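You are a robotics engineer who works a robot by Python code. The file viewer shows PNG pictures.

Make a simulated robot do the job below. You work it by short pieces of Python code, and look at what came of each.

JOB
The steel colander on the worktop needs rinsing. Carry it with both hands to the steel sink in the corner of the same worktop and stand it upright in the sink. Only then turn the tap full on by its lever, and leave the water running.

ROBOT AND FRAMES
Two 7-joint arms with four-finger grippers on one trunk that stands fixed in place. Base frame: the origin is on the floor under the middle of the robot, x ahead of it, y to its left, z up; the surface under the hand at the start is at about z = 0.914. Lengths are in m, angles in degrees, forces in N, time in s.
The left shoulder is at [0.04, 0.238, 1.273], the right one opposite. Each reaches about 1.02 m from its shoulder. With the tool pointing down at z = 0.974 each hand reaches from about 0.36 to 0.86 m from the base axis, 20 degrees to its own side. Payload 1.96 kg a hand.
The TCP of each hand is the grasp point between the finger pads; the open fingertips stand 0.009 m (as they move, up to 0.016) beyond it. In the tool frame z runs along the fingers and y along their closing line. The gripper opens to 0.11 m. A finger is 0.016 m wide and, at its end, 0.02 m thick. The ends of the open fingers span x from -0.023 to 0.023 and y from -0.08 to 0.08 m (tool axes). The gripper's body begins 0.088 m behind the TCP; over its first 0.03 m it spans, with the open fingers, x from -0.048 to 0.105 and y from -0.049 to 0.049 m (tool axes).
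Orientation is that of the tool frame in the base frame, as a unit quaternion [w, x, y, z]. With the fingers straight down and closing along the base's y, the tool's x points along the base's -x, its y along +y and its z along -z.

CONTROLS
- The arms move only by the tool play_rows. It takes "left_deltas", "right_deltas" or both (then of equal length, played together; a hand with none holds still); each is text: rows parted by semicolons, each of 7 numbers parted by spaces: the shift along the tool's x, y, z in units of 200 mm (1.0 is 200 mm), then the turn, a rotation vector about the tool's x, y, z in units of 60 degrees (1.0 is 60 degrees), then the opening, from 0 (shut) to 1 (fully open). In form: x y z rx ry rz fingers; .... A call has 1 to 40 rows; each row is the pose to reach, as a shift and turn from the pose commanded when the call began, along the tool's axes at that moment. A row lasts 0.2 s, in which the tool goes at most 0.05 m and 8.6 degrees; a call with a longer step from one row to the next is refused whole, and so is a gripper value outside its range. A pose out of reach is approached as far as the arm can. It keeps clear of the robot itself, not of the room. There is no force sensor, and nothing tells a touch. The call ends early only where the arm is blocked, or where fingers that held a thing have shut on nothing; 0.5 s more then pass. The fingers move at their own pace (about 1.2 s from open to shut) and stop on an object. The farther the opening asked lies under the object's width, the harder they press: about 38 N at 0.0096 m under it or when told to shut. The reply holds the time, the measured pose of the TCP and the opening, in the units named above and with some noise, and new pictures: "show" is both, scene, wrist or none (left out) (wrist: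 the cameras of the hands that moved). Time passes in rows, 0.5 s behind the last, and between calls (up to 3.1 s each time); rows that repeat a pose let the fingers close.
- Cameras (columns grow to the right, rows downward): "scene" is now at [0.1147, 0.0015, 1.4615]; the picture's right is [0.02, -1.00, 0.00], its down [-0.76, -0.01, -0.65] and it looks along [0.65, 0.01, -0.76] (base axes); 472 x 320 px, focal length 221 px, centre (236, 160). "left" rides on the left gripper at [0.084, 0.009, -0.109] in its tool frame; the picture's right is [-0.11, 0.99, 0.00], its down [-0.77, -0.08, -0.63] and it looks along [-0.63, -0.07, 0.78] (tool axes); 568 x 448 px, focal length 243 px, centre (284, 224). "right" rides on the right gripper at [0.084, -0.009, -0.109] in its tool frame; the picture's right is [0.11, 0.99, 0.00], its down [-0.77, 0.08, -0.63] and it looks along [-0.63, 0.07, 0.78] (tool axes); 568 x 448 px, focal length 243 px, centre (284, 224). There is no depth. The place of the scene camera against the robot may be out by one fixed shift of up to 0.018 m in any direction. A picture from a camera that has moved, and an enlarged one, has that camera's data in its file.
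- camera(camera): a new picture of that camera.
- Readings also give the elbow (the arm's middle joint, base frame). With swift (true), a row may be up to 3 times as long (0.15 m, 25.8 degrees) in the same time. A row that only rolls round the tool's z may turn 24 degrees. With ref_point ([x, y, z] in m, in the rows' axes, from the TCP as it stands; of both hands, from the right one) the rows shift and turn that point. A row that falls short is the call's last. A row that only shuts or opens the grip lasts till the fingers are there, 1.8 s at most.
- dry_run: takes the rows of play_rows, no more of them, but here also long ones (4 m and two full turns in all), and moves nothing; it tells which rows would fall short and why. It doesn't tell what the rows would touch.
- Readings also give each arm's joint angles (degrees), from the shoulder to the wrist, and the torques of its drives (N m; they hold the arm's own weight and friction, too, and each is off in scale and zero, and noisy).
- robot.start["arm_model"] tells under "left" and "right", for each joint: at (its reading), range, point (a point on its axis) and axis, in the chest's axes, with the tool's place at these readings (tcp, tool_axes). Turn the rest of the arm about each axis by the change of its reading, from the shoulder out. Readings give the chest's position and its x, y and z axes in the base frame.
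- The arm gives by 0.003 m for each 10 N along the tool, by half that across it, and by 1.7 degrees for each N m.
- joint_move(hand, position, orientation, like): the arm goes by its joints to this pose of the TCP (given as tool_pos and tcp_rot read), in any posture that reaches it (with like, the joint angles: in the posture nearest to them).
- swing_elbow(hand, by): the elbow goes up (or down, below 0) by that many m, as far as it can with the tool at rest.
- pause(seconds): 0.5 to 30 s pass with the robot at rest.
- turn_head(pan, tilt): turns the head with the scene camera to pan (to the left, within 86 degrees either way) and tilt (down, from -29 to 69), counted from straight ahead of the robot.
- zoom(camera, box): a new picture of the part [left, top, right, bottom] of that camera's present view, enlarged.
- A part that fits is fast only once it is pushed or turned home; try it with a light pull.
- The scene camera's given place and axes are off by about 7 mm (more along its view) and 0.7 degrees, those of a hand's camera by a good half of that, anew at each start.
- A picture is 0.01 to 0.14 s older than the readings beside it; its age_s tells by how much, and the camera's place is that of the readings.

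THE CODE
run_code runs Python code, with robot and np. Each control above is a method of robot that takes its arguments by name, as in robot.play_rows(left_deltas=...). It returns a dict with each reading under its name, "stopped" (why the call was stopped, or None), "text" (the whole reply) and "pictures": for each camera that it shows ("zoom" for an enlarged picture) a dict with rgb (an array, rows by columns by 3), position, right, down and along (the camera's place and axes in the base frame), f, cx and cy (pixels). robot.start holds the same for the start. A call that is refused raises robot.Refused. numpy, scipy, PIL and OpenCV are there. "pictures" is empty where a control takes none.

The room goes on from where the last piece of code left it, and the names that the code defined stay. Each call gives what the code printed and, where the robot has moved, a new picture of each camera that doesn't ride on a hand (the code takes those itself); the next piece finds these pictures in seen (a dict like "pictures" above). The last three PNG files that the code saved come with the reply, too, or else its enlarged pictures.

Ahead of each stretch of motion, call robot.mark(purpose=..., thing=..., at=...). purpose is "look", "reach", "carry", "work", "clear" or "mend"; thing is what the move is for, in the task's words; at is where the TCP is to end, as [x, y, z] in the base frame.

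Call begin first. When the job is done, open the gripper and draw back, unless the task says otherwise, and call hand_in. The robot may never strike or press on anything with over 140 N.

Request:
begin()

```text
The code runs in /workdir/runs/start0.
time: 0.0
left_tool_pos: [0.413, 0.1706, 1.1971]
left_tcp_rot: [0.0, -0.03, 1.0, -0.001]
left_width: 0.1099
left_joint angles: [107.8, 42.2, -84.5, 129.0, -107.7, 116.7, -127.2]
left_joint torques: [23.15, -4.4, 11.1, -3.48, 0.17, 0.03, -0.36]
left_elbow: [0.3739, 0.5106, 1.3813]
right_tool_pos: [0.374, -0.551, 1.1932]
right_tcp_rot: [0.0, 0.0, 1.0, -0.002]
right_width: 0.1099
right_joint angles: [102.5, -6.4, 78.5, 116.0, 33.5, 117.8, 28.5]
right_joint torques: [27.36, -1.26, -11.29, -3.49, -0.14, 0.27, 0.41]
right_elbow: [0.4709, -0.2239, 1.3763]
chest position: [-0.0003, 0.0004, 1.2726]
chest axes: [[1.0, 0.0, 0.0], [0.0, 1.0, 0.0], [0.0, 0.0, 1.0]]
head pan, tilt: [0.9, 49.3]
at 0 s; pictures: scene
```

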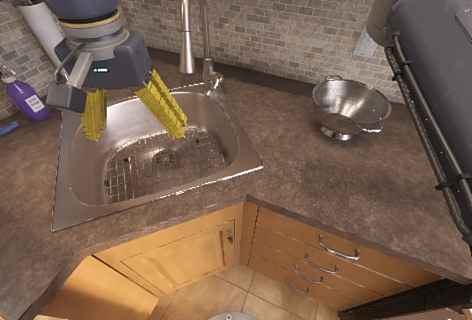

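```python
from PIL import Image
import json
print(robot.start.keys())
print(robot.start['arm_model'])
def save(p,name,scale=1):
    im=Image.fromarray(np.asarray(p['rgb']).astype('uint8'))
    if scale!=1: im=im.resize((int(im.width*scale),int(im.height*scale)),Image.LANCZOS)
    im.save(name)
def info(p):
    return {k:v for k,v in p.items() if k!='rgb'}
r=robot.camera(camera='scene'); S0=r['pictures']['scene']; print(info(S0)); save(S0,'s0.png',3)
r=robot.camera(camera='left'); L0=r['pictures']['left']; print(info(L0)); save(L0,'l0.png',2)
r=robot.camera(camera='right'); R0=r['pictures']['right']; print(info(R0)); save(R0,'r0.png',2)
print(r['text'])
```

```text
dict_keys(['stopped', 'text', 'time', 'left_tool_pos', 'left_tcp_rot', 'left_width', 'left_joint angles', 'left_joint torques', 'left_elbow', 'right_tool_pos', 'right_tcp_rot', 'right_width', 'right_joint angles', 'right_joint torques', 'right_elbow', 'chest position', 'chest axes', 'head pan, tilt', 'pictures', 'arm_model'])
{'left': {'at': [107.78, 42.23, -84.45, 128.99, -107.71, 116.71, -127.16], 'range': [[-66.0, 170.0], [-23.0, 147.0], [-147.0, 147.0], [2.0, 144.0], [-164.0, 164.0], [-164.0, 164.0], [-172.0, 172.0]], 'point': [[0.04, 0.1611, 0.0], [0.04, 0.2383, 0.0], [0.1336, 0.3275, 0.03], [0.3721, 0.5113, 0.1099], [0.406, 0.4038, 0.1315], [0.4127, 0.1713, 0.1521], [0.4127, 0.1712, 0.0971]], 'axis': [[0.0, -1.0, 0.0], [-0.3054, 0.0, 0.9522], [-0.7051, -0.6721, -0.2261], [0.3658, -0.0716, -0.9279], [-0.0285, 0.9957, -0.0881], [0.6567, 0.5653, 0.4992], [0.0005, 0.0012, 1.0]], 'slides': [False, False, False, False, False, False, False], 'tcp': [0.4126, 0.171, -0.0758], 'tool_axes': [[-0.9981, -0.0618, 0.0006], [-0.0618, 0.9981, -0.0011], [-0.0005, -0.0012, -1.0]]}, 'right': {'at': [102.53, -6.39, 78.54, 116.05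, 33.47, 117.84, 28.54], 'range': [[-66.0, 170.0], [-23.0, 147.0], [-147.0, 147.0], [2.0, 144.0], [-164.0, 164.0], [-164.0, 164.0], [-172.0, 172.0]], 'point': [[0.04, -0.1611, 0.0], [0.04, -0.2383, 0.0], [0.1688, -0.2235, 0.0286], [0.4714, -0.2213, 0.1026], [0.4606, -0.3337, 0.1233], [0.3744, -0.5495, 0.1468], [0.3744, -0.5495, 0.0918]], 'axis': [[0.0, -1.0, 0.0], [0.217, 0.0, -0.9762], [0.9701, 0.1113, 0.2156], [0.2342, -0.1975, -0.9519], [-0.3691, -0.9239, 0.1009], [0.4141, -0.7613, -0.499], [0.0007, -0.0012, -1.0]], 'slides': [False, False, False, False, False, False, False], 'tcp': [0.3745, -0.5498, -0.081], 'tool_axes': [[-1.0, -0.0001, -0.0007], [-0.0001, 1.0, -0.0012], [0.0007, -0.0012, -1.0]]}}
{'position': array([0.1147, 0.0015, 1.4615]), 'right': array([ 0.0159, -0.9999,  0.    ]), 'down': array([-0.7581, -0.012 , -0.652 ]), 'along': array([ 0.6519,  0.0103, -0.7582]), 'f': 221.2, 'cx': 236.0, 'cy': 160.0, 'age_s': 0.026}
{'position': array([0.3296, 0.1735, 1.3056]), 'right': array([ 0.0455,  0.999 , -0.0012]), 'down': array([ 0.7765, -0.0346,  0.6292]), 'along': array([ 0.6285, -0.0296, -0.7772]), 'f': 242.8, 'cx': 284.0, 'cy': 224.0, 'age_s': 0.037}
{'position': array([ 0.2909, -0.5587,  1.3001]), 'right': array([-0.1066,  0.9943, -0.0026]), 'down': array([0.7722, 0.0844, 0.6298]), 'along': array([ 0.6264,  0.0652, -0.7768]), 'f': 242.8, 'cx': 284.0, 'cy': 224.0, 'age_s': 0.045}
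taken
at 0 s; pictures: s0.png, l0.png, r0.png
```

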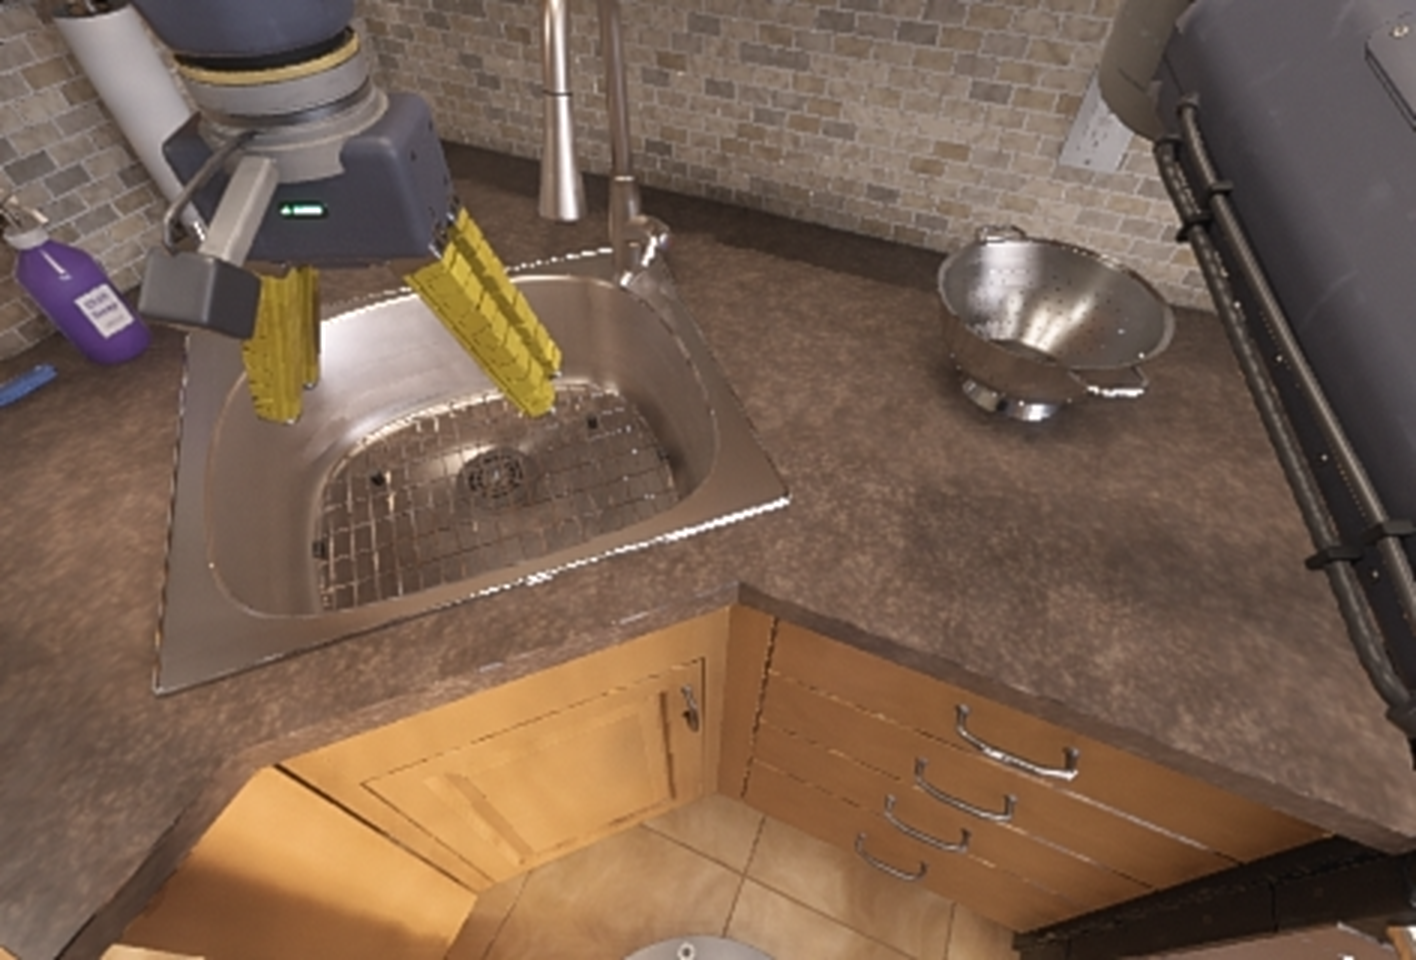

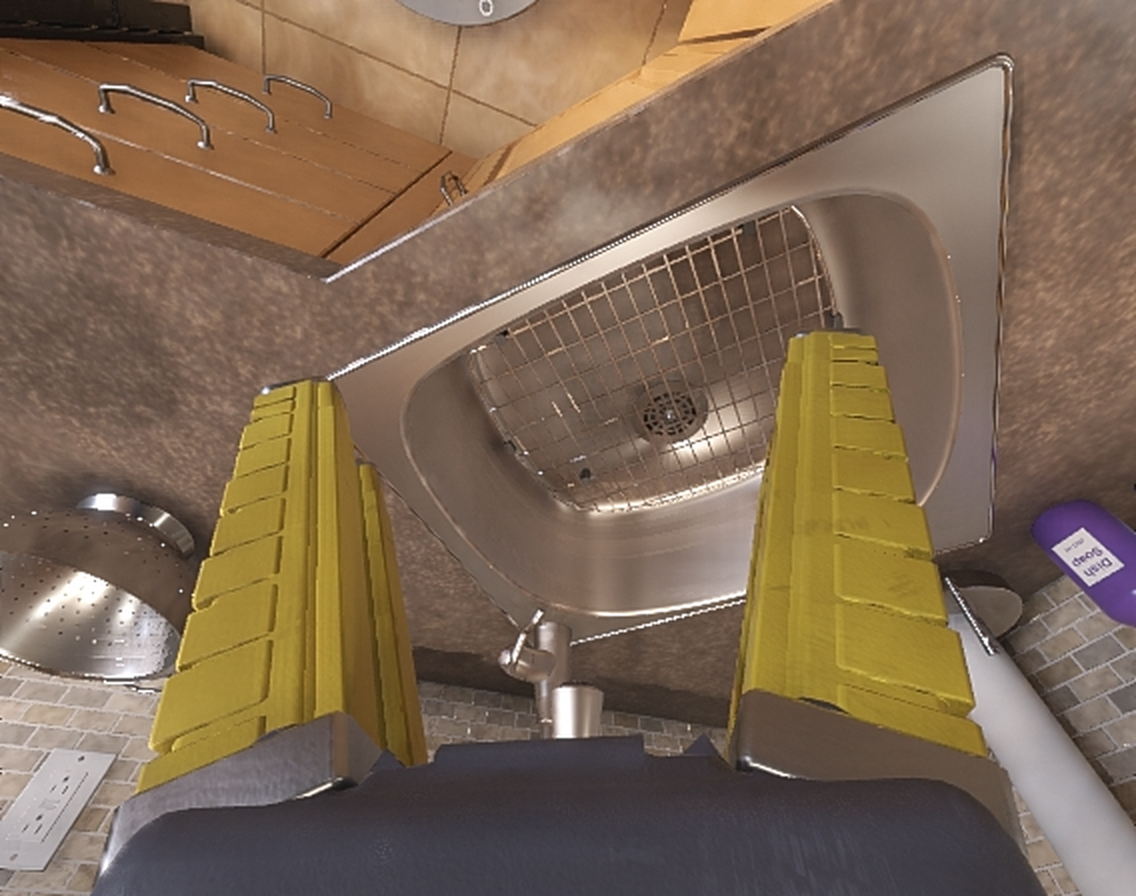

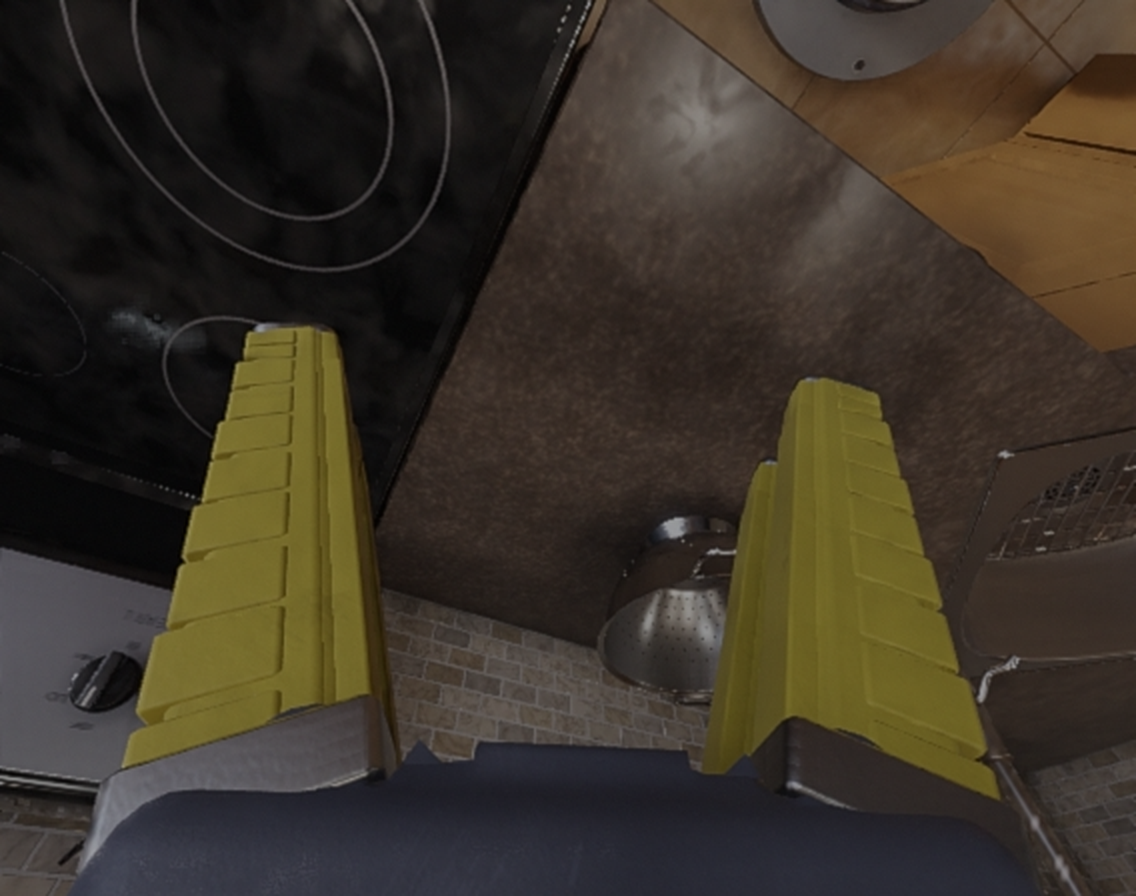

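```python
def zoom(cam,box,name,scale=1):
    r=robot.zoom(camera=cam,box=box); p=r['pictures']['zoom']; save(p,name,scale); print(name,p['rgb'].shape,info(p)); return p
Zc=zoom('scene',[300,65,404,150],'zc.png',2)
Zt=zoom('scene',[160,20,250,110],'zt.png',2)
Zs=zoom('scene',[40,70,276,240],'zs.png',2)
```

```text
zc.png (320, 472, 3) {'position': array([0.1147, 0.0015, 1.4615]), 'right': array([ 0.0159, -0.9999,  0.    ]), 'down': array([-0.7581, -0.012 , -0.652 ]), 'along': array([ 0.6519,  0.0103, -0.7582]), 'f': 832.7, 'cx': -200.7, 'cy': 357.6, 'age_s': 0.026}
zt.png (320, 472, 3) {'position': array([0.1147, 0.0015, 1.4615]), 'right': array([ 0.0159, -0.9999,  0.    ]), 'down': array([-0.7581, -0.012 , -0.652 ]), 'along': array([ 0.6519,  0.0103, -0.7582]), 'f': 786.5, 'cx': 346.2, 'cy': 497.8, 'age_s': 0.026}
zs.png (320, 472, 3) {'position': array([0.1147, 0.0015, 1.4615]), 'right': array([ 0.0159, -0.9999,  0.    ]), 'down': array([-0.7581, -0.012 , -0.652 ]), 'along': array([ 0.6519,  0.0103, -0.7582]), 'f': 416.4, 'cx': 382.8, 'cy': 169.4, 'age_s': 0.026}
at 0 s; pictures: zc.png, zt.png, zs.png
```

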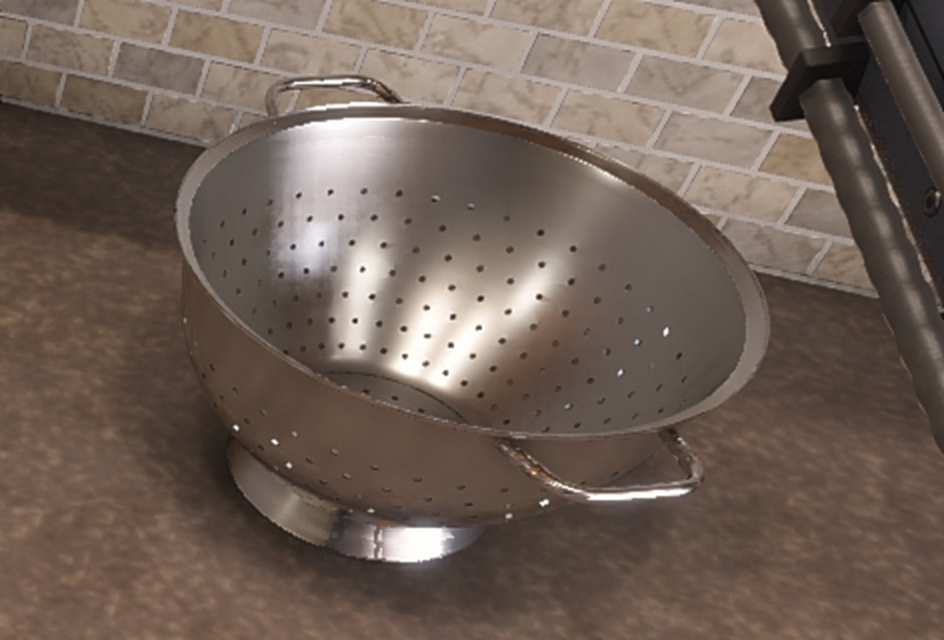

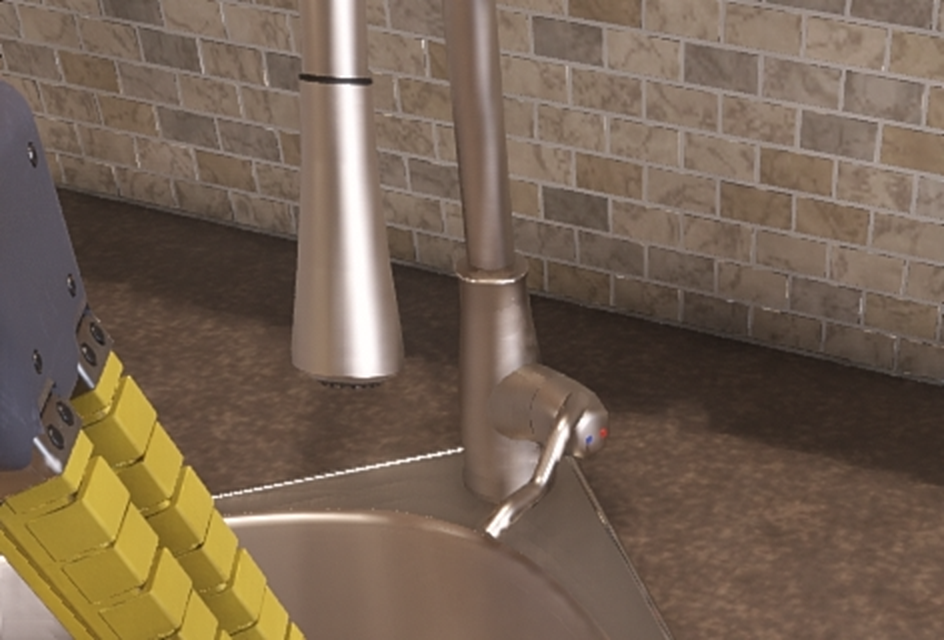

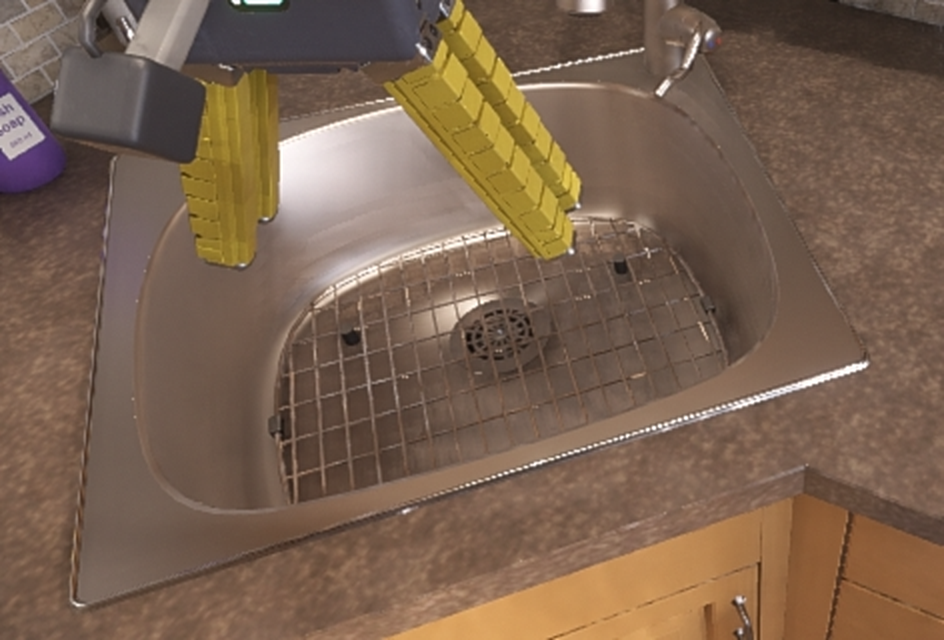

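```python
def ray(p,u,v):
    d=np.array(p['along'])+np.array(p['right'])*(u-p['cx'])/p['f']+np.array(p['down'])*(v-p['cy'])/p['f']
    return np.array(p['position']),d/np.linalg.norm(d)
def onz(p,u,v,z):
    o,d=ray(p,u,v); return o+d*(z-o[2])/d[2]
def tri(*obs):
    A=np.zeros((3,3));b=np.zeros(3);rs=[]
    for p,u,v in obs:
        o,d=ray(p,u,v);M=np.eye(3)-np.outer(d,d);A+=M;b+=M@o;rs.append((o,M))
    x=np.linalg.solve(A,b); return x,[round(float(np.linalg.norm(M@(x-o))),4) for o,M in rs]
def proj(p,X):
    d=np.asarray(X)-p['position']; z=d@p['along']
    return np.stack([p['cx']+p['f']*(d@p['right'])/z,p['cy']+p['f']*(d@p['down'])/z],-1)
np.set_printoptions(precision=4,suppress=True)
ZLt=zoom('left',[225,285,325,375],'zlt.png',2)
ZLc=zoom('left',[0,230,130,360],'zlc.png',2)
ZRc=zoom('right',[280,245,400,365],'zrc.png',2)
for n,(u,v) in dict(sinkFL=(157,692),sinkFR=(789,500),sinkBL=(187,335),corner=(740,585),cornerL=(277,762)).items(): print(n,onz(S0,u/3,v/3,0.914))
print(tri((S0,157/3,692/3),(L0,1008/2,57/2)))
print(tri((S0,789/3,500/3),(R0,1002/2,455/2)))
print(tri((S0,740/3,585/3),(L0,326/2,281/2),(R0,1100/2,351/2)))
```

```text
zlt.png (448, 568, 3) {'position': array([0.3296, 0.1735, 1.3056]), 'right': array([ 0.0455,  0.999 , -0.0012]), 'down': array([ 0.7765, -0.0346,  0.6292]), 'along': array([ 0.6285, -0.0296, -0.7772]), 'f': 1208.5, 'cx': 328.8, 'cy': -303.6, 'age_s': 0.037}
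zlc.png (448, 568, 3) {'position': array([0.3296, 0.1735, 1.3056]), 'right': array([ 0.0455,  0.999 , -0.0012]), 'down': array([ 0.7765, -0.0346,  0.6292]), 'along': array([ 0.6285, -0.0296, -0.7772]), 'f': 836.7, 'cx': 978.7, 'cy': -20.7, 'age_s': 0.037}
zrc.png (448, 568, 3) {'position': array([ 0.2909, -0.5587,  1.3001]), 'right': array([-0.1066,  0.9943, -0.0026]), 'down': array([0.7722, 0.0844, 0.6298]), 'along': array([ 0.6264,  0.0652, -0.7768]), 'f': 906.4, 'cx': 74.9, 'cy': -78.4, 'age_s': 0.045}
sinkFL [0.3393 0.4755 0.914 ]
sinkFR [ 0.5588 -0.0774  0.914 ]
sinkBL [0.8305 0.711  0.914 ]
corner [ 0.4533 -0.0238  0.914 ]
cornerL [0.2836 0.3477 0.914 ]
(array([0.3396, 0.4598, 0.9164]), [0.011, 0.011])
(array([ 0.5628, -0.0778,  0.9114]), [0.0015, 0.0015])
(array([ 0.4635, -0.0333,  0.8907]), [0.0092, 0.0099, 0.0117])
at 0 s; pictures: zlt.png, zlc.png, zrc.png
```

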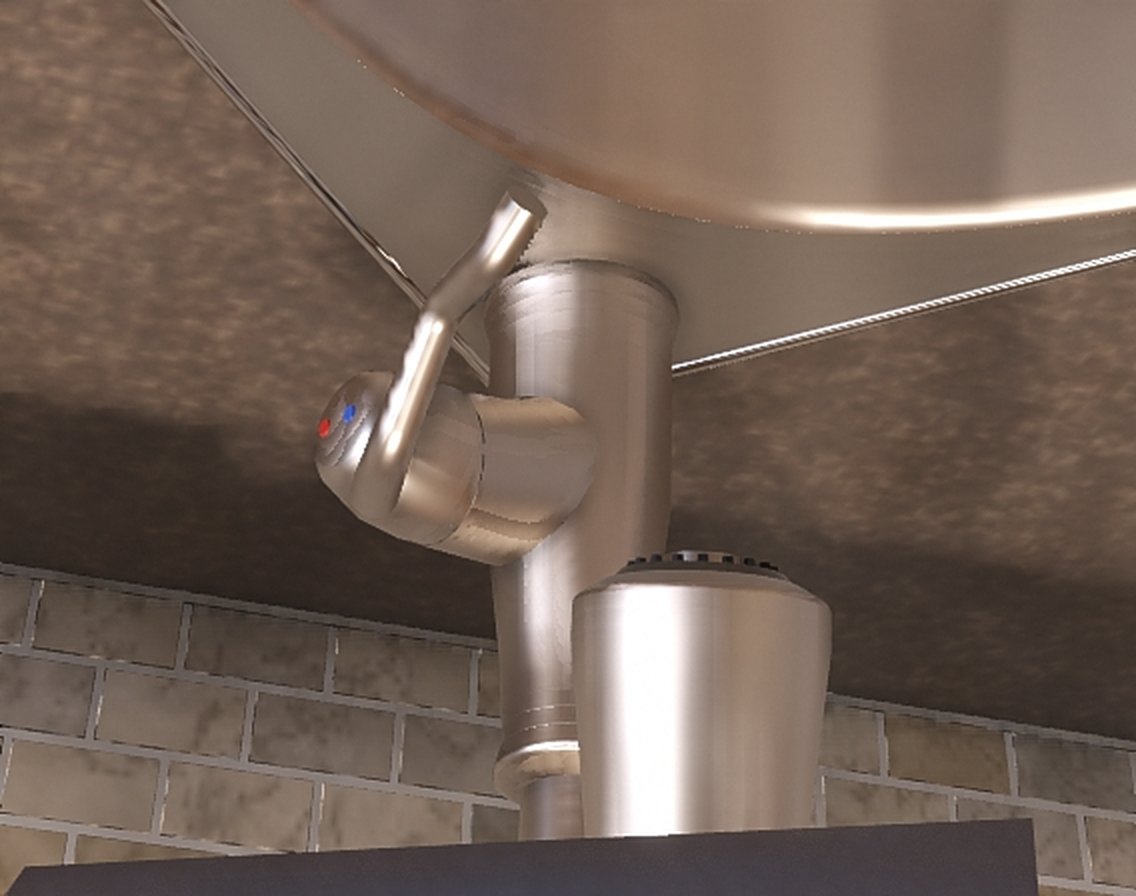

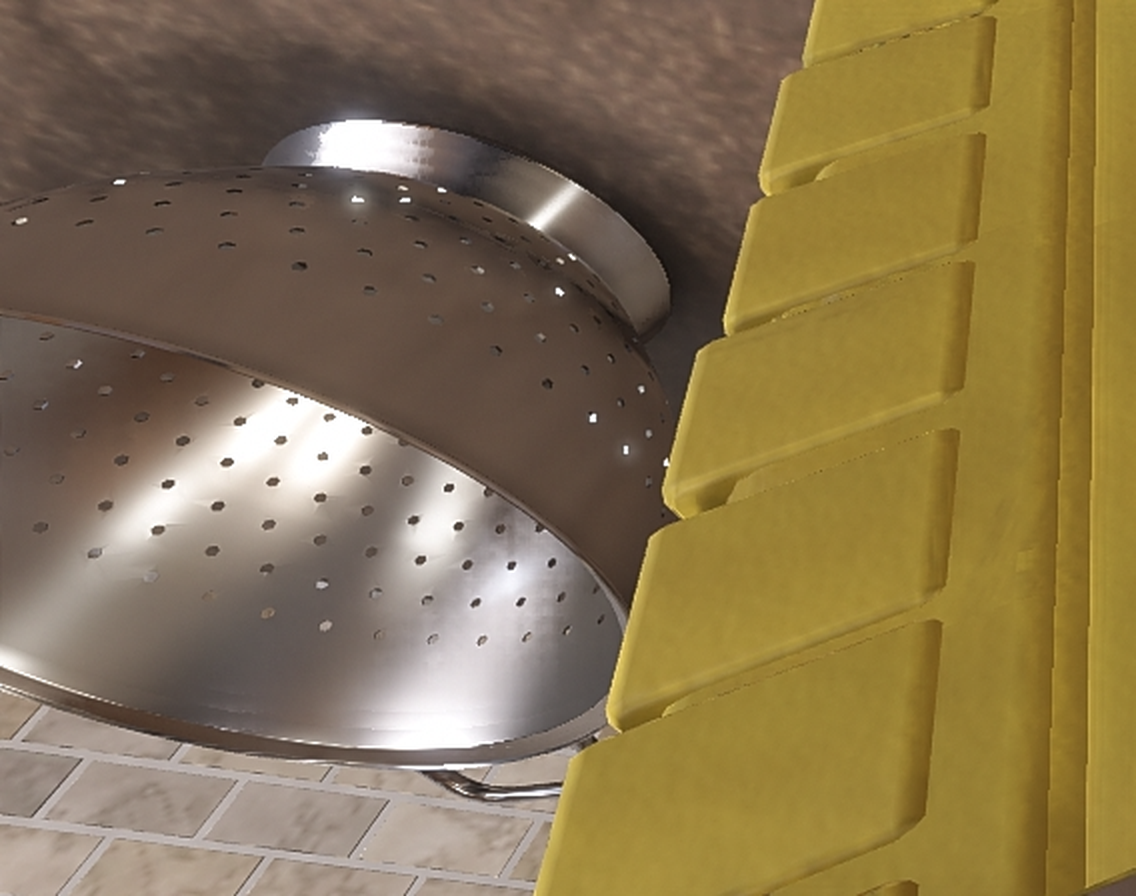

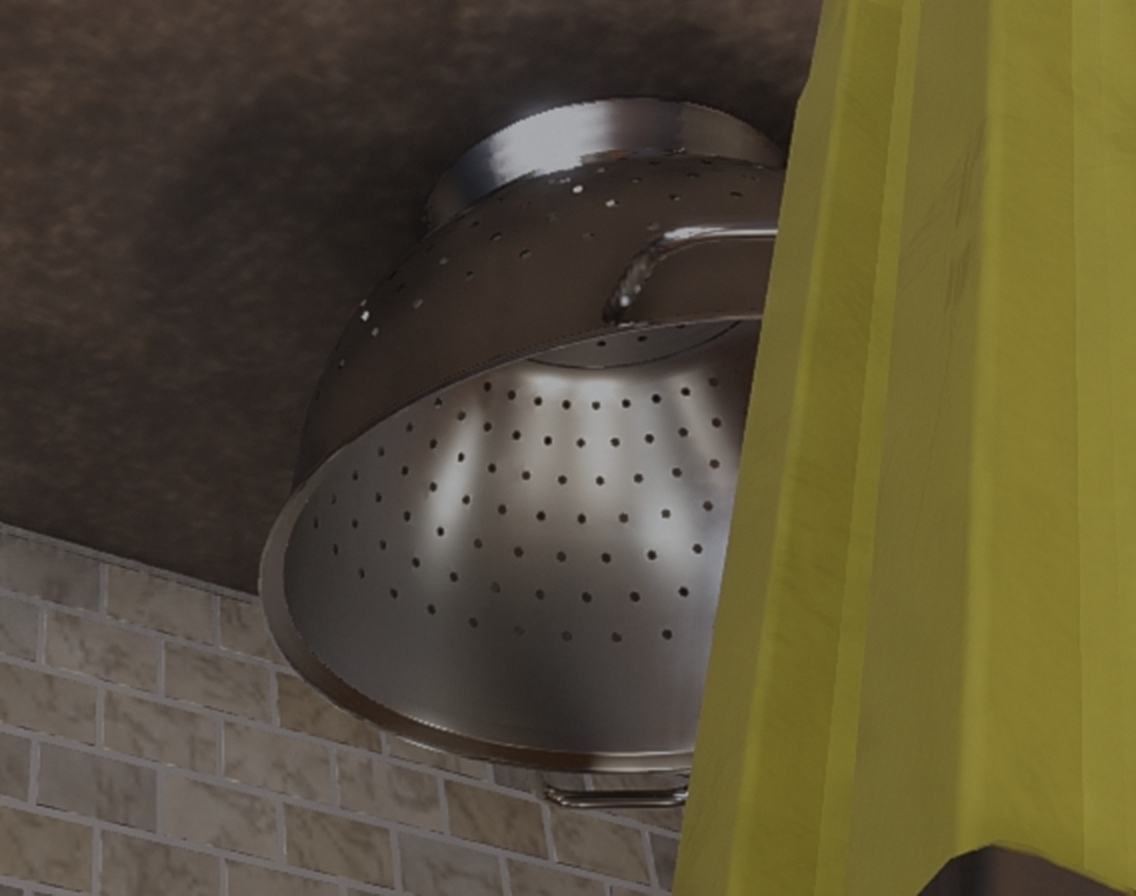

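```python
from scipy.optimize import least_squares
rim=[(Zc,[(176,215),(190,170),(230,135),(290,112),(360,103),(440,107),(520,122),(600,152),(680,198),(740,255),(769,320),(755,375),(715,408),(660,428),(580,437),(500,434),(420,421),(340,393),(270,352),(215,300),(185,255)]),
(ZRc,[(258,585),(275,520),(320,463),(400,408),(500,364),(600,332),(700,318),(760,315),(275,650),(330,705),(400,740),(500,764),(600,772),(690,770)]),
(ZLc,[(0,310),(130,335),(250,372),(380,425),(480,480),(560,540),(620,605),(0,690),(100,720),(200,745),(300,760),(400,767),(500,762),(580,740)])]
base=[(Zc,[(229,465),(245,500),(290,532),(350,556),(410,562),(455,552),(480,528)]),
(ZRc,[(426,215),(450,165),(520,120),(600,100),(660,98),(730,115),(780,145)]),
(ZLc,[(265,160),(300,130),(370,120),(450,130),(530,158),(600,200),(650,248),(670,295),(650,335)])]
def cres(x,data,s=2):
    out=[]
    th=np.linspace(0,2*np.pi,1441)
    P=np.stack([x[0]+x[3]*np.cos(th),x[1]+x[3]*np.sin(th),x[2]+0*th],1)
    for p,pts in data:
        uv=proj(p,P)
        for u,v in pts:
            q=np.array([u/s,v/s]); d=np.linalg.norm(uv-q,axis=1); i=min(d.argmin(),1439)
            t=uv[i+1]-uv[i]; t/=np.linalg.norm(t); e=q-uv[i]
            out.append((t[0]*e[1]-t[1]*e[0])/p['f']*700)
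    return np.array(out)
for nm,data,x0 in (('rim',rim,[.7,-.37,1.04,.12]),('base',base,[.7,-.37,.914,.06])):
    f=least_squares(cres,x0,args=(data,),diff_step=1e-3); print(nm,f.x,np.abs(f.fun).mean())
    for d in data:
        z=f.x[2] if nm=='rim' else 0.914
        g=least_squares(lambda x:cres([x[0],x[1],z,x[2]],[d]),f.x[[0,1,3]],diff_step=1e-3); print('  ',g.x,np.abs(g.fun).mean())
print('tip',tri((Zt,492/2,533/2),(ZLt,527/2,200/2)))
print('bend',tri((Zt,541/2,484/2),(ZLt,440/2,315/2)))
print('root',tri((Zt,575/2,405/2),(ZLt,372/2,500/2)))
print('red',tri((Zt,603/2,432/2),(ZLt,324/2,428/2)))
print('blue',tri((Zt,589/2,440/2),(ZLt,349/2,412/2)))
print('spout',tri((Zt,350/2,378/2),(ZLt,702/2,570/2)))
```

```text
rim [ 0.7416 -0.361   1.0431  0.1212] 1.8376165960043997
   [ 0.7453 -0.3641  0.1228] 1.0742288398890676
   [ 0.738  -0.3646  0.1168] 0.4076844325390446
   [ 0.7435 -0.3593  0.1213] 0.3247357068248059
base [ 0.7458 -0.3605  0.9182  0.0619] 1.5600895273908444
   [ 0.7484 -0.3638  0.0619] 0.4767820536421784
   [ 0.7472 -0.3585  0.0616] 0.6389785370114017
   [ 0.7528 -0.3673  0.0623] 0.19905780586762828
tip (array([0.8397, 0.1191, 0.9849]), [0.0051, 0.0051])
bend (array([0.8772, 0.0953, 0.9917]), [0.0048, 0.0048])
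root (array([0.9119, 0.0772, 1.0193]), [0.0041, 0.0041])
red (array([0.9144, 0.063 , 1.0007]), [0.0053, 0.0053])
blue (array([0.9063, 0.0703, 1.0007]), [0.0051, 0.0051])
spout (array([0.7721, 0.1625, 1.1056]), [0.0063, 0.0063])
at 0 s; pictures: none, as the robot has not moved
```

```python
print('near handle corner',tri((Zc,697/2,484/2),(ZRc,662/2,240/2)))
print('near handle root',tri((Zc,668/2,432/2),(ZRc,615/2,320/2)))
print('far handle corner',tri((Zc,368/2,82/2),(ZRc,555/2,798/2),(ZLc,470/2,793/2)))
for z in (1.035,1.045):
  for n,(u,v) in dict(n1=(510,445),n2=(575,493),n3=(697,484),n4=(668,432),f1=(272,110),f2=(280,86),f3=(368,82),f4=(398,102)).items(): print(n,onz(Zc,u/2,v/2,z))
print('wall')
for p,(u,v) in ((Zc,(0,100)),(Zc,(870,297)),(Zt,(60,188)),(Zt,(940,385)),(ZRc,(0,528)),(ZRc,(255,597)),(ZLt,(0,563)),(ZLt,(1136,742)),(R0,(385,590))): print(onz(p,u/2,v/2,.914))
print('bowl S')
bowlS=[(137,400),(142,300),(165,240),(290,143),(390,108),(520,87),(600,83),(670,100),(730,160),(765,230),(778,300),(760,350),(700,385),(500,453),(350,497),(260,513),(200,508),(160,475)]
BS=np.array([onz(Zs,u/2,v/2,.915) for u,v in bowlS]); print(BS)
bowlL=[(402,415),(420,375),(470,345),(640,265),(790,203),(860,190),(920,210),(952,280),(960,380),(945,460),(920,505),(745,592),(620,616),(540,600),(470,540),(420,470)]
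BL=np.array([onz(L0,u/2,v/2,.915) for u,v in bowlL]); print(BL)
print('drain',tri((Zs,499/2,333/2),(L0,669/2,414/2)))
print('footR',tri((Zs,621/2,266/2),(L0,586/2,473/2)))
print('bumpR',tri((Zs,709/2,304/2),(L0,509/2,446/2)))
print('bumpL',tri((Zs,277/2,427/2),(L0,837/2,322/2)))
robot.mark(purpose='look',thing='tap and the room above the colander',at=[0.374,-0.551,1.193])
r=robot.turn_head(pan=-5,tilt=25); print(r['text']); S1=r['pictures']['scene']; print(info(S1)); save(S1,'s1.png',3)
```

```text
near handle corner (array([ 0.6029, -0.4098,  1.0381]), [0.0009, 0.0009])
near handle root (array([ 0.6343, -0.4118,  1.0372]), [0.0007, 0.0007])
far handle corner (array([ 0.8888, -0.3633,  1.0403]), [0.0039, 0.0039, 0.0006])
n1 [ 0.627  -0.3482  1.035 ]
n2 [ 0.5991 -0.3634  1.035 ]
n3 [ 0.605  -0.4121  1.035 ]
n4 [ 0.6359 -0.4134  1.035 ]
f1 [ 0.8788 -0.3173  1.035 ]
f2 [ 0.9019 -0.327   1.035 ]
f3 [ 0.9066 -0.3722  1.035 ]
f4 [ 0.8874 -0.3815  1.035 ]
n1 [ 0.6149 -0.34    1.045 ]
n2 [ 0.5878 -0.3549  1.045 ]
n3 [ 0.5935 -0.4024  1.045 ]
n4 [ 0.6237 -0.4037  1.045 ]
f1 [ 0.8608 -0.3098  1.045 ]
f2 [ 0.8835 -0.3193  1.045 ]
f3 [ 0.888  -0.3634  1.045 ]
f4 [ 0.8692 -0.3725  1.045 ]
wall
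[ 1.105 -0.238  0.914]
[ 0.9016 -0.6893  0.914 ]
[1.4525 0.5425 0.914 ]
[ 1.143  -0.1529  0.914 ]
[ 0.9553 -0.548   0.914 ]
[ 0.9965 -0.4403  0.914 ]
[ 1.1523 -0.0903  0.914 ]
[1.3136 0.3102 0.914 ]
[ 0.8732 -0.7446  0.914 ]
bowl S
[[ 0.5107  0.5195  0.915 ]
 [ 0.6218  0.5718  0.915 ]
 [ 0.7009  0.5897  0.915 ]
 [ 0.8565  0.5292  0.915 ]
 [ 0.9236  0.4411  0.915 ]
 [ 0.9684  0.3023  0.915 ]
 [ 0.9782  0.21    0.915 ]
 [ 0.9446  0.1245  0.915 ]
 [ 0.8343  0.0507  0.915 ]
 [ 0.7245  0.0117  0.915 ]
 [ 0.6309 -0.0015  0.915 ]
 [ 0.5719  0.0135  0.915 ]
 [ 0.5334  0.0623  0.915 ]
 [ 0.4647  0.2127  0.915 ]
 [ 0.4245  0.3156  0.915 ]
 [ 0.4102  0.3771  0.915 ]
 [ 0.4136  0.423   0.915 ]
 [ 0.441   0.4662  0.915 ]]
[[ 0.5966 -0.0022  0.915 ]
 [ 0.5528  0.0261  0.915 ]
 [ 0.5246  0.0775  0.915 ]
 [ 0.4615  0.2242  0.915 ]
 [ 0.4214  0.3321  0.915 ]
 [ 0.415   0.3805  0.915 ]
 [ 0.4306  0.4293  0.915 ]
 [ 0.4849  0.4764  0.915 ]
 [ 0.5805  0.526   0.915 ]
 [ 0.6794  0.5552  0.915 ]
 [ 0.7471  0.5565  0.915 ]
 [ 0.9081  0.3878  0.915 ]
 [ 0.9591  0.2191  0.915 ]
 [ 0.9146  0.1075  0.915 ]
 [ 0.7847  0.0323  0.915 ]
 [ 0.6688 -0.0017  0.915 ]]
drain (array([0.67  , 0.2807, 0.8228]), [0.0025, 0.0025])
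footR (array([0.7883, 0.1767, 0.7986]), [0.002, 0.002])
bumpR (array([0.7387, 0.0738, 0.7921]), [0.0008, 0.0008])
bumpL (array([0.5635, 0.4634, 0.8082]), [0.0096, 0.0096])
time: 1.3
left_tool_pos: [0.413, 0.1706, 1.1971]
left_tcp_rot: [0.0, -0.03, 1.0, -0.001]
left_width: 0.1099
left_joint angles: [107.8, 42.2, -84.5, 129.0, -107.7, 116.7, -127.2]
left_joint torques: [23.73, -3.73, 10.54, -3.81, 0.14, 0.08, -0.25]
left_elbow: [0.3739, 0.5106, 1.3813]
right_tool_pos: [0.374, -0.5509, 1.1932]
right_tcp_rot: [0.0, 0.0, 1.0, -0.002]
right_width: 0.1099
right_joint angles: [102.5, -6.4, 78.5, 116.0, 33.5, 117.8, 28.5]
right_joint torques: [27.12, -0.93, -10.39, -3.64, -0.13, 0.29, 0.44]
right_elbow: [0.4709, -0.2239, 1.3763]
chest position: [-0.0003, 0.0004, 1.2726]
chest axes: [[1.0, 0.0, 0.0], [0.0, 1.0, 0.0], [0.0, 0.0, 1.0]]
head pan, tilt: [-5.0, 25.1]
{'position': array([ 0.1353, -0.0102,  1.5067]), 'right': array([-0.0875, -0.9962,  0.    ]), 'down': array([-0.4221,  0.0371, -0.9058]), 'along': array([ 0.9023, -0.0793, -0.4237]), 'f': 221.2, 'cx': 236.0, 'cy': 160.0, 'age_s': 0.043}
at 1 s; pictures: scene, s1.png
```

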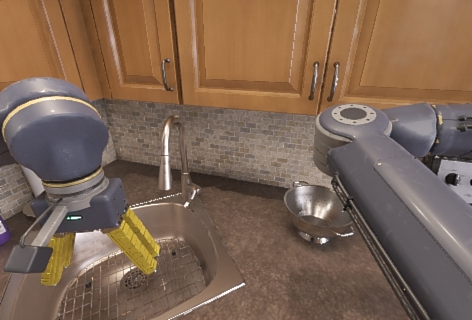

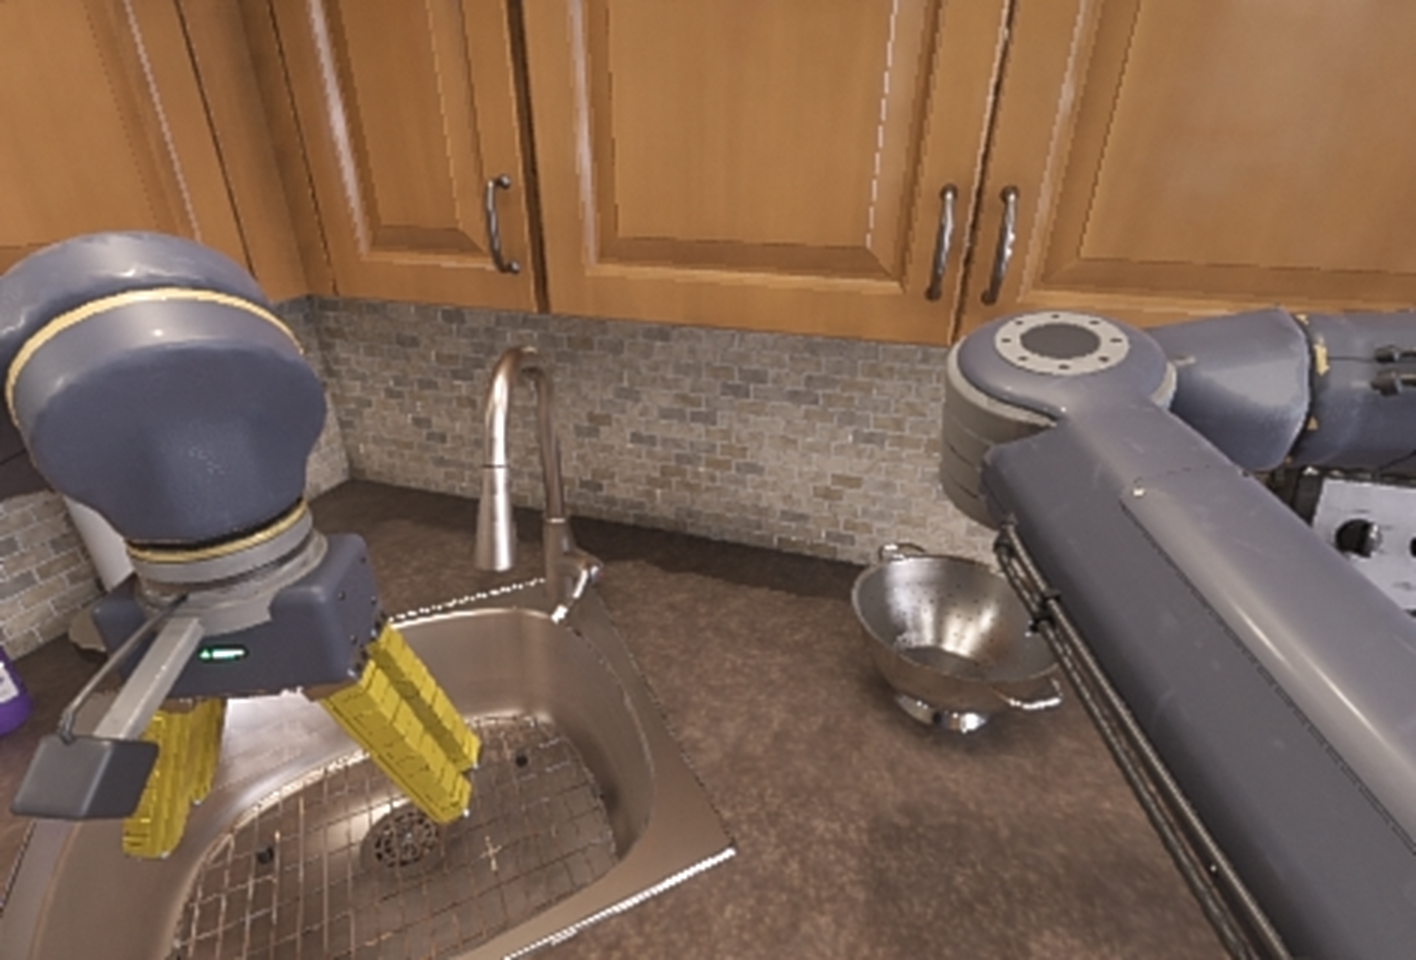

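```python
nW=np.array([.912,-.41,0]);nW/=np.linalg.norm(nW)
def onplane(p,u,v,n,c):
    o,d=ray(p,u,v); return o+d*(c-o@n)/(d@n)
for c in (0.74,0.77,0.80):
    print(c,[onplane(S1,u/3,v/3,nW,c) for u,v in ((335,295),(545,313),(950,346))])
Z1t=zoom('scene',[140,105,230,215],'z1t.png',2)
ZRs=zoom('right',[470,205,568,290],'zrs.png',2)
ZRt=zoom('right',[455,310,568,448],'zrt.png',2)
```

```text
0.74 [array([0.9723, 0.358 , 1.3727]), array([0.8558, 0.099 , 1.3698]), array([ 0.6894, -0.2712,  1.3671])]
0.77 [array([1.0133, 0.376 , 1.3661]), array([0.8911, 0.1043, 1.3631]), array([ 0.7166, -0.284 ,  1.3602])]
0.8 [array([1.0543, 0.394 , 1.3596]), array([0.9264, 0.1097, 1.3564]), array([ 0.7437, -0.2968,  1.3534])]
z1t.png (320, 472, 3) {'position': array([ 0.1353, -0.0102,  1.5067]), 'right': array([-0.0875, -0.9962,  0.    ]), 'down': array([-0.4221,  0.0371, -0.9058]), 'along': array([ 0.9023, -0.0793, -0.4237]), 'f': 643.5, 'cx': 384.4, 'cy': 160.0, 'age_s': 0.043}
zrs.png (448, 568, 3) {'position': array([ 0.2909, -0.5587,  1.3001]), 'right': array([-0.1066,  0.9943, -0.0026]), 'down': array([0.7721, 0.0844, 0.6298]), 'along': array([ 0.6264,  0.0652, -0.7767]), 'f': 1279.6, 'cx': -928.8, 'cy': 100.1, 'age_s': 0.029}
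zrt.png (448, 568, 3) {'position': array([ 0.2909, -0.5587,  1.3001]), 'right': array([-0.1066,  0.9943, -0.0026]), 'down': array([0.7721, 0.0844, 0.6298]), 'along': array([ 0.6264,  0.0652, -0.7767]), 'f': 788.2, 'cx': -354.0, 'cy': -279.2, 'age_s': 0.029}
at 1 s; pictures: z1t.png, zrs.png, zrt.png
```

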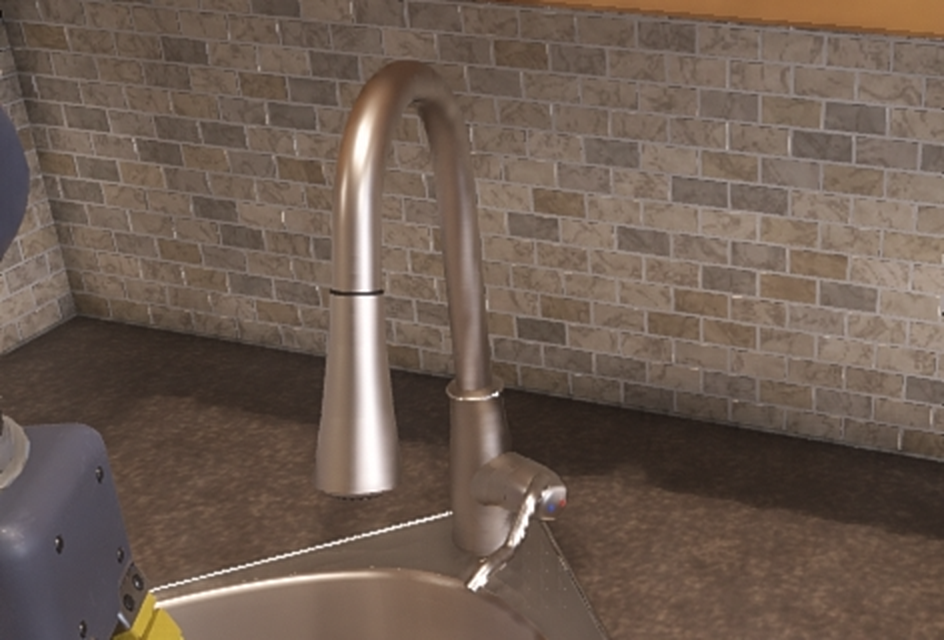

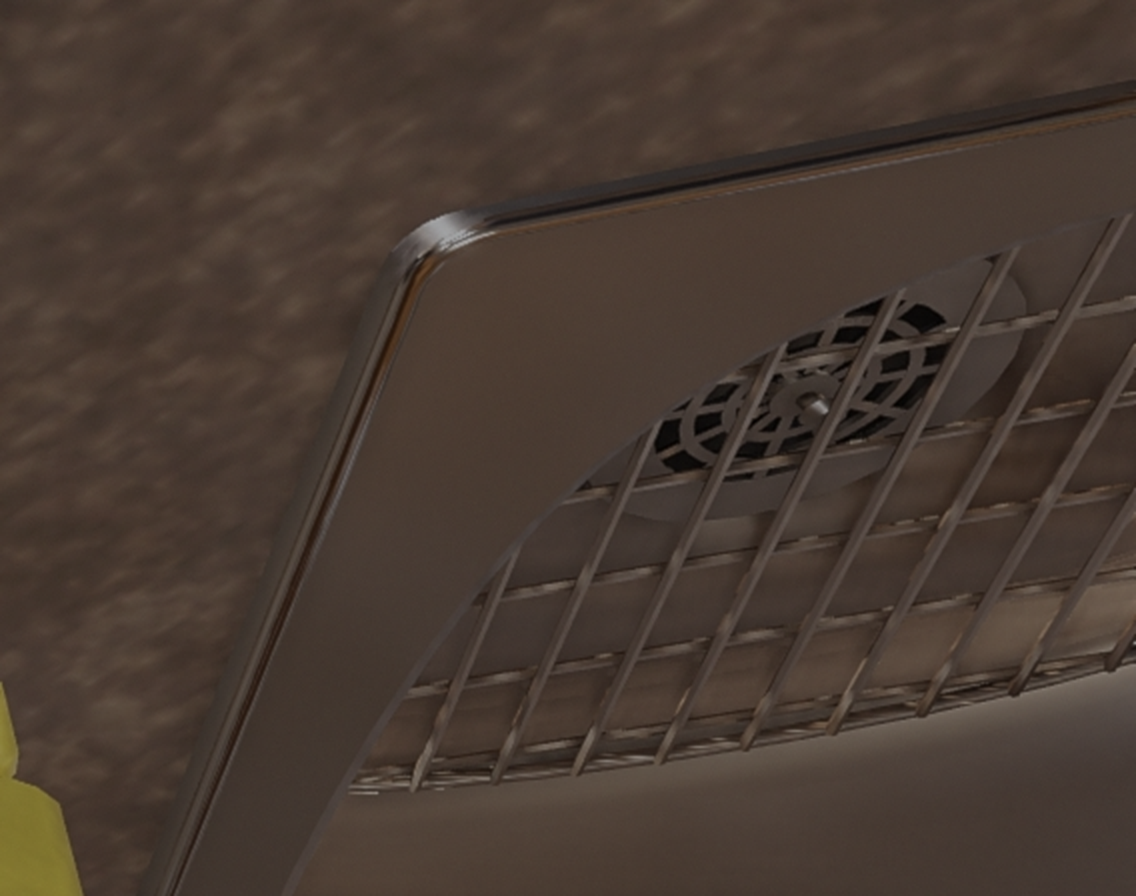

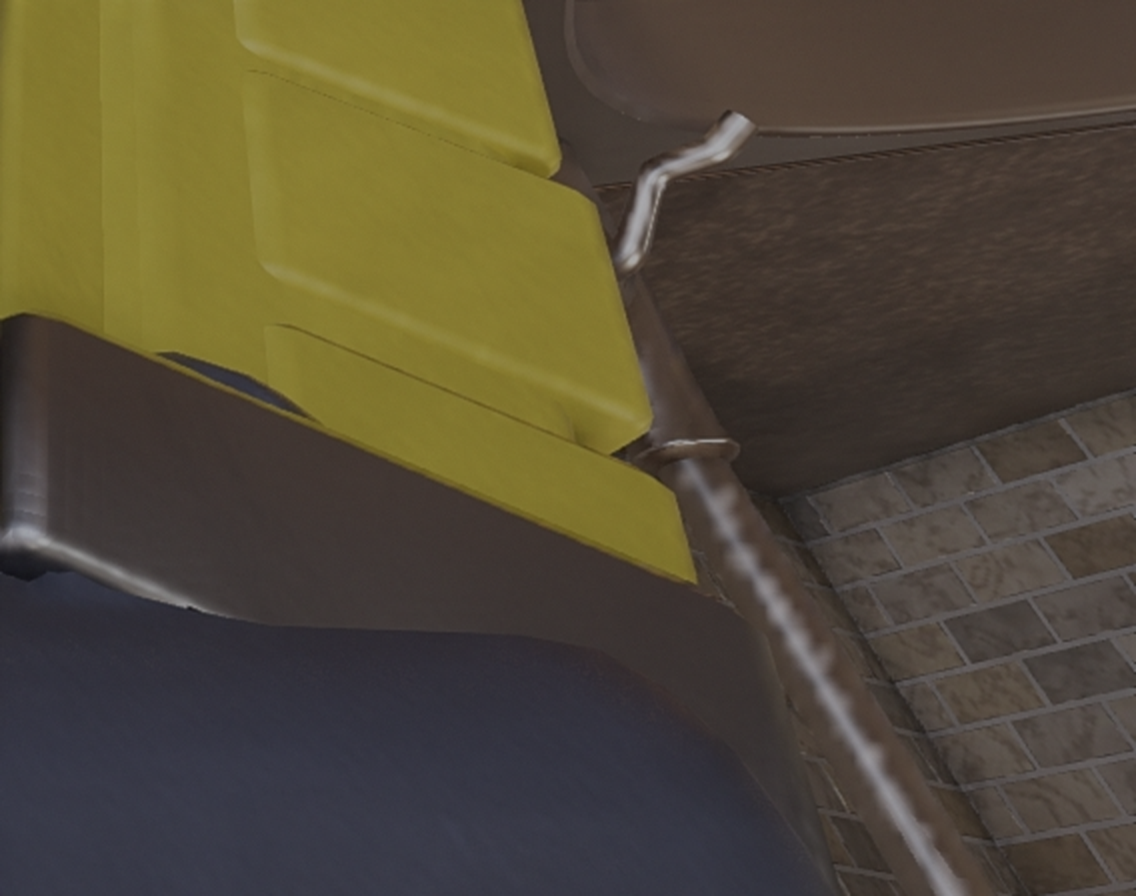

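```python
ZLs=zoom('left',[220,90,430,270],'zls.png',2)
ZLk=zoom('left',[130,120,220,200],'zlk.png',2)
ZLf=zoom('left',[470,5,540,60],'zlf.png',2)
```

```text
zls.png (448, 568, 3) {'position': array([0.3296, 0.1735, 1.3056]), 'right': array([ 0.0455,  0.999 , -0.0012]), 'down': array([ 0.7764, -0.0346,  0.6292]), 'along': array([ 0.6285, -0.0297, -0.7772]), 'f': 604.3, 'cx': 182.0, 'cy': 333.5, 'age_s': 0.021}
zlk.png (448, 568, 3) {'position': array([0.3296, 0.1735, 1.3056]), 'right': array([ 0.0455,  0.999 , -0.0012]), 'down': array([ 0.7764, -0.0346,  0.6292]), 'along': array([ 0.6285, -0.0297, -0.7772]), 'f': 1359.6, 'cx': 894.4, 'cy': 582.4, 'age_s': 0.021}
zlf.png (448, 568, 3) {'position': array([0.3296, 0.1735, 1.3056]), 'right': array([ 0.0455,  0.999 , -0.0012]), 'down': array([ 0.7764, -0.0346,  0.6292]), 'along': array([ 0.6285, -0.0297, -0.7772]), 'f': 1970.0, 'cx': -1509.3, 'cy': 1777.9, 'age_s': 0.021}
at 1 s; pictures: zls.png, zlk.png, zlf.png
```

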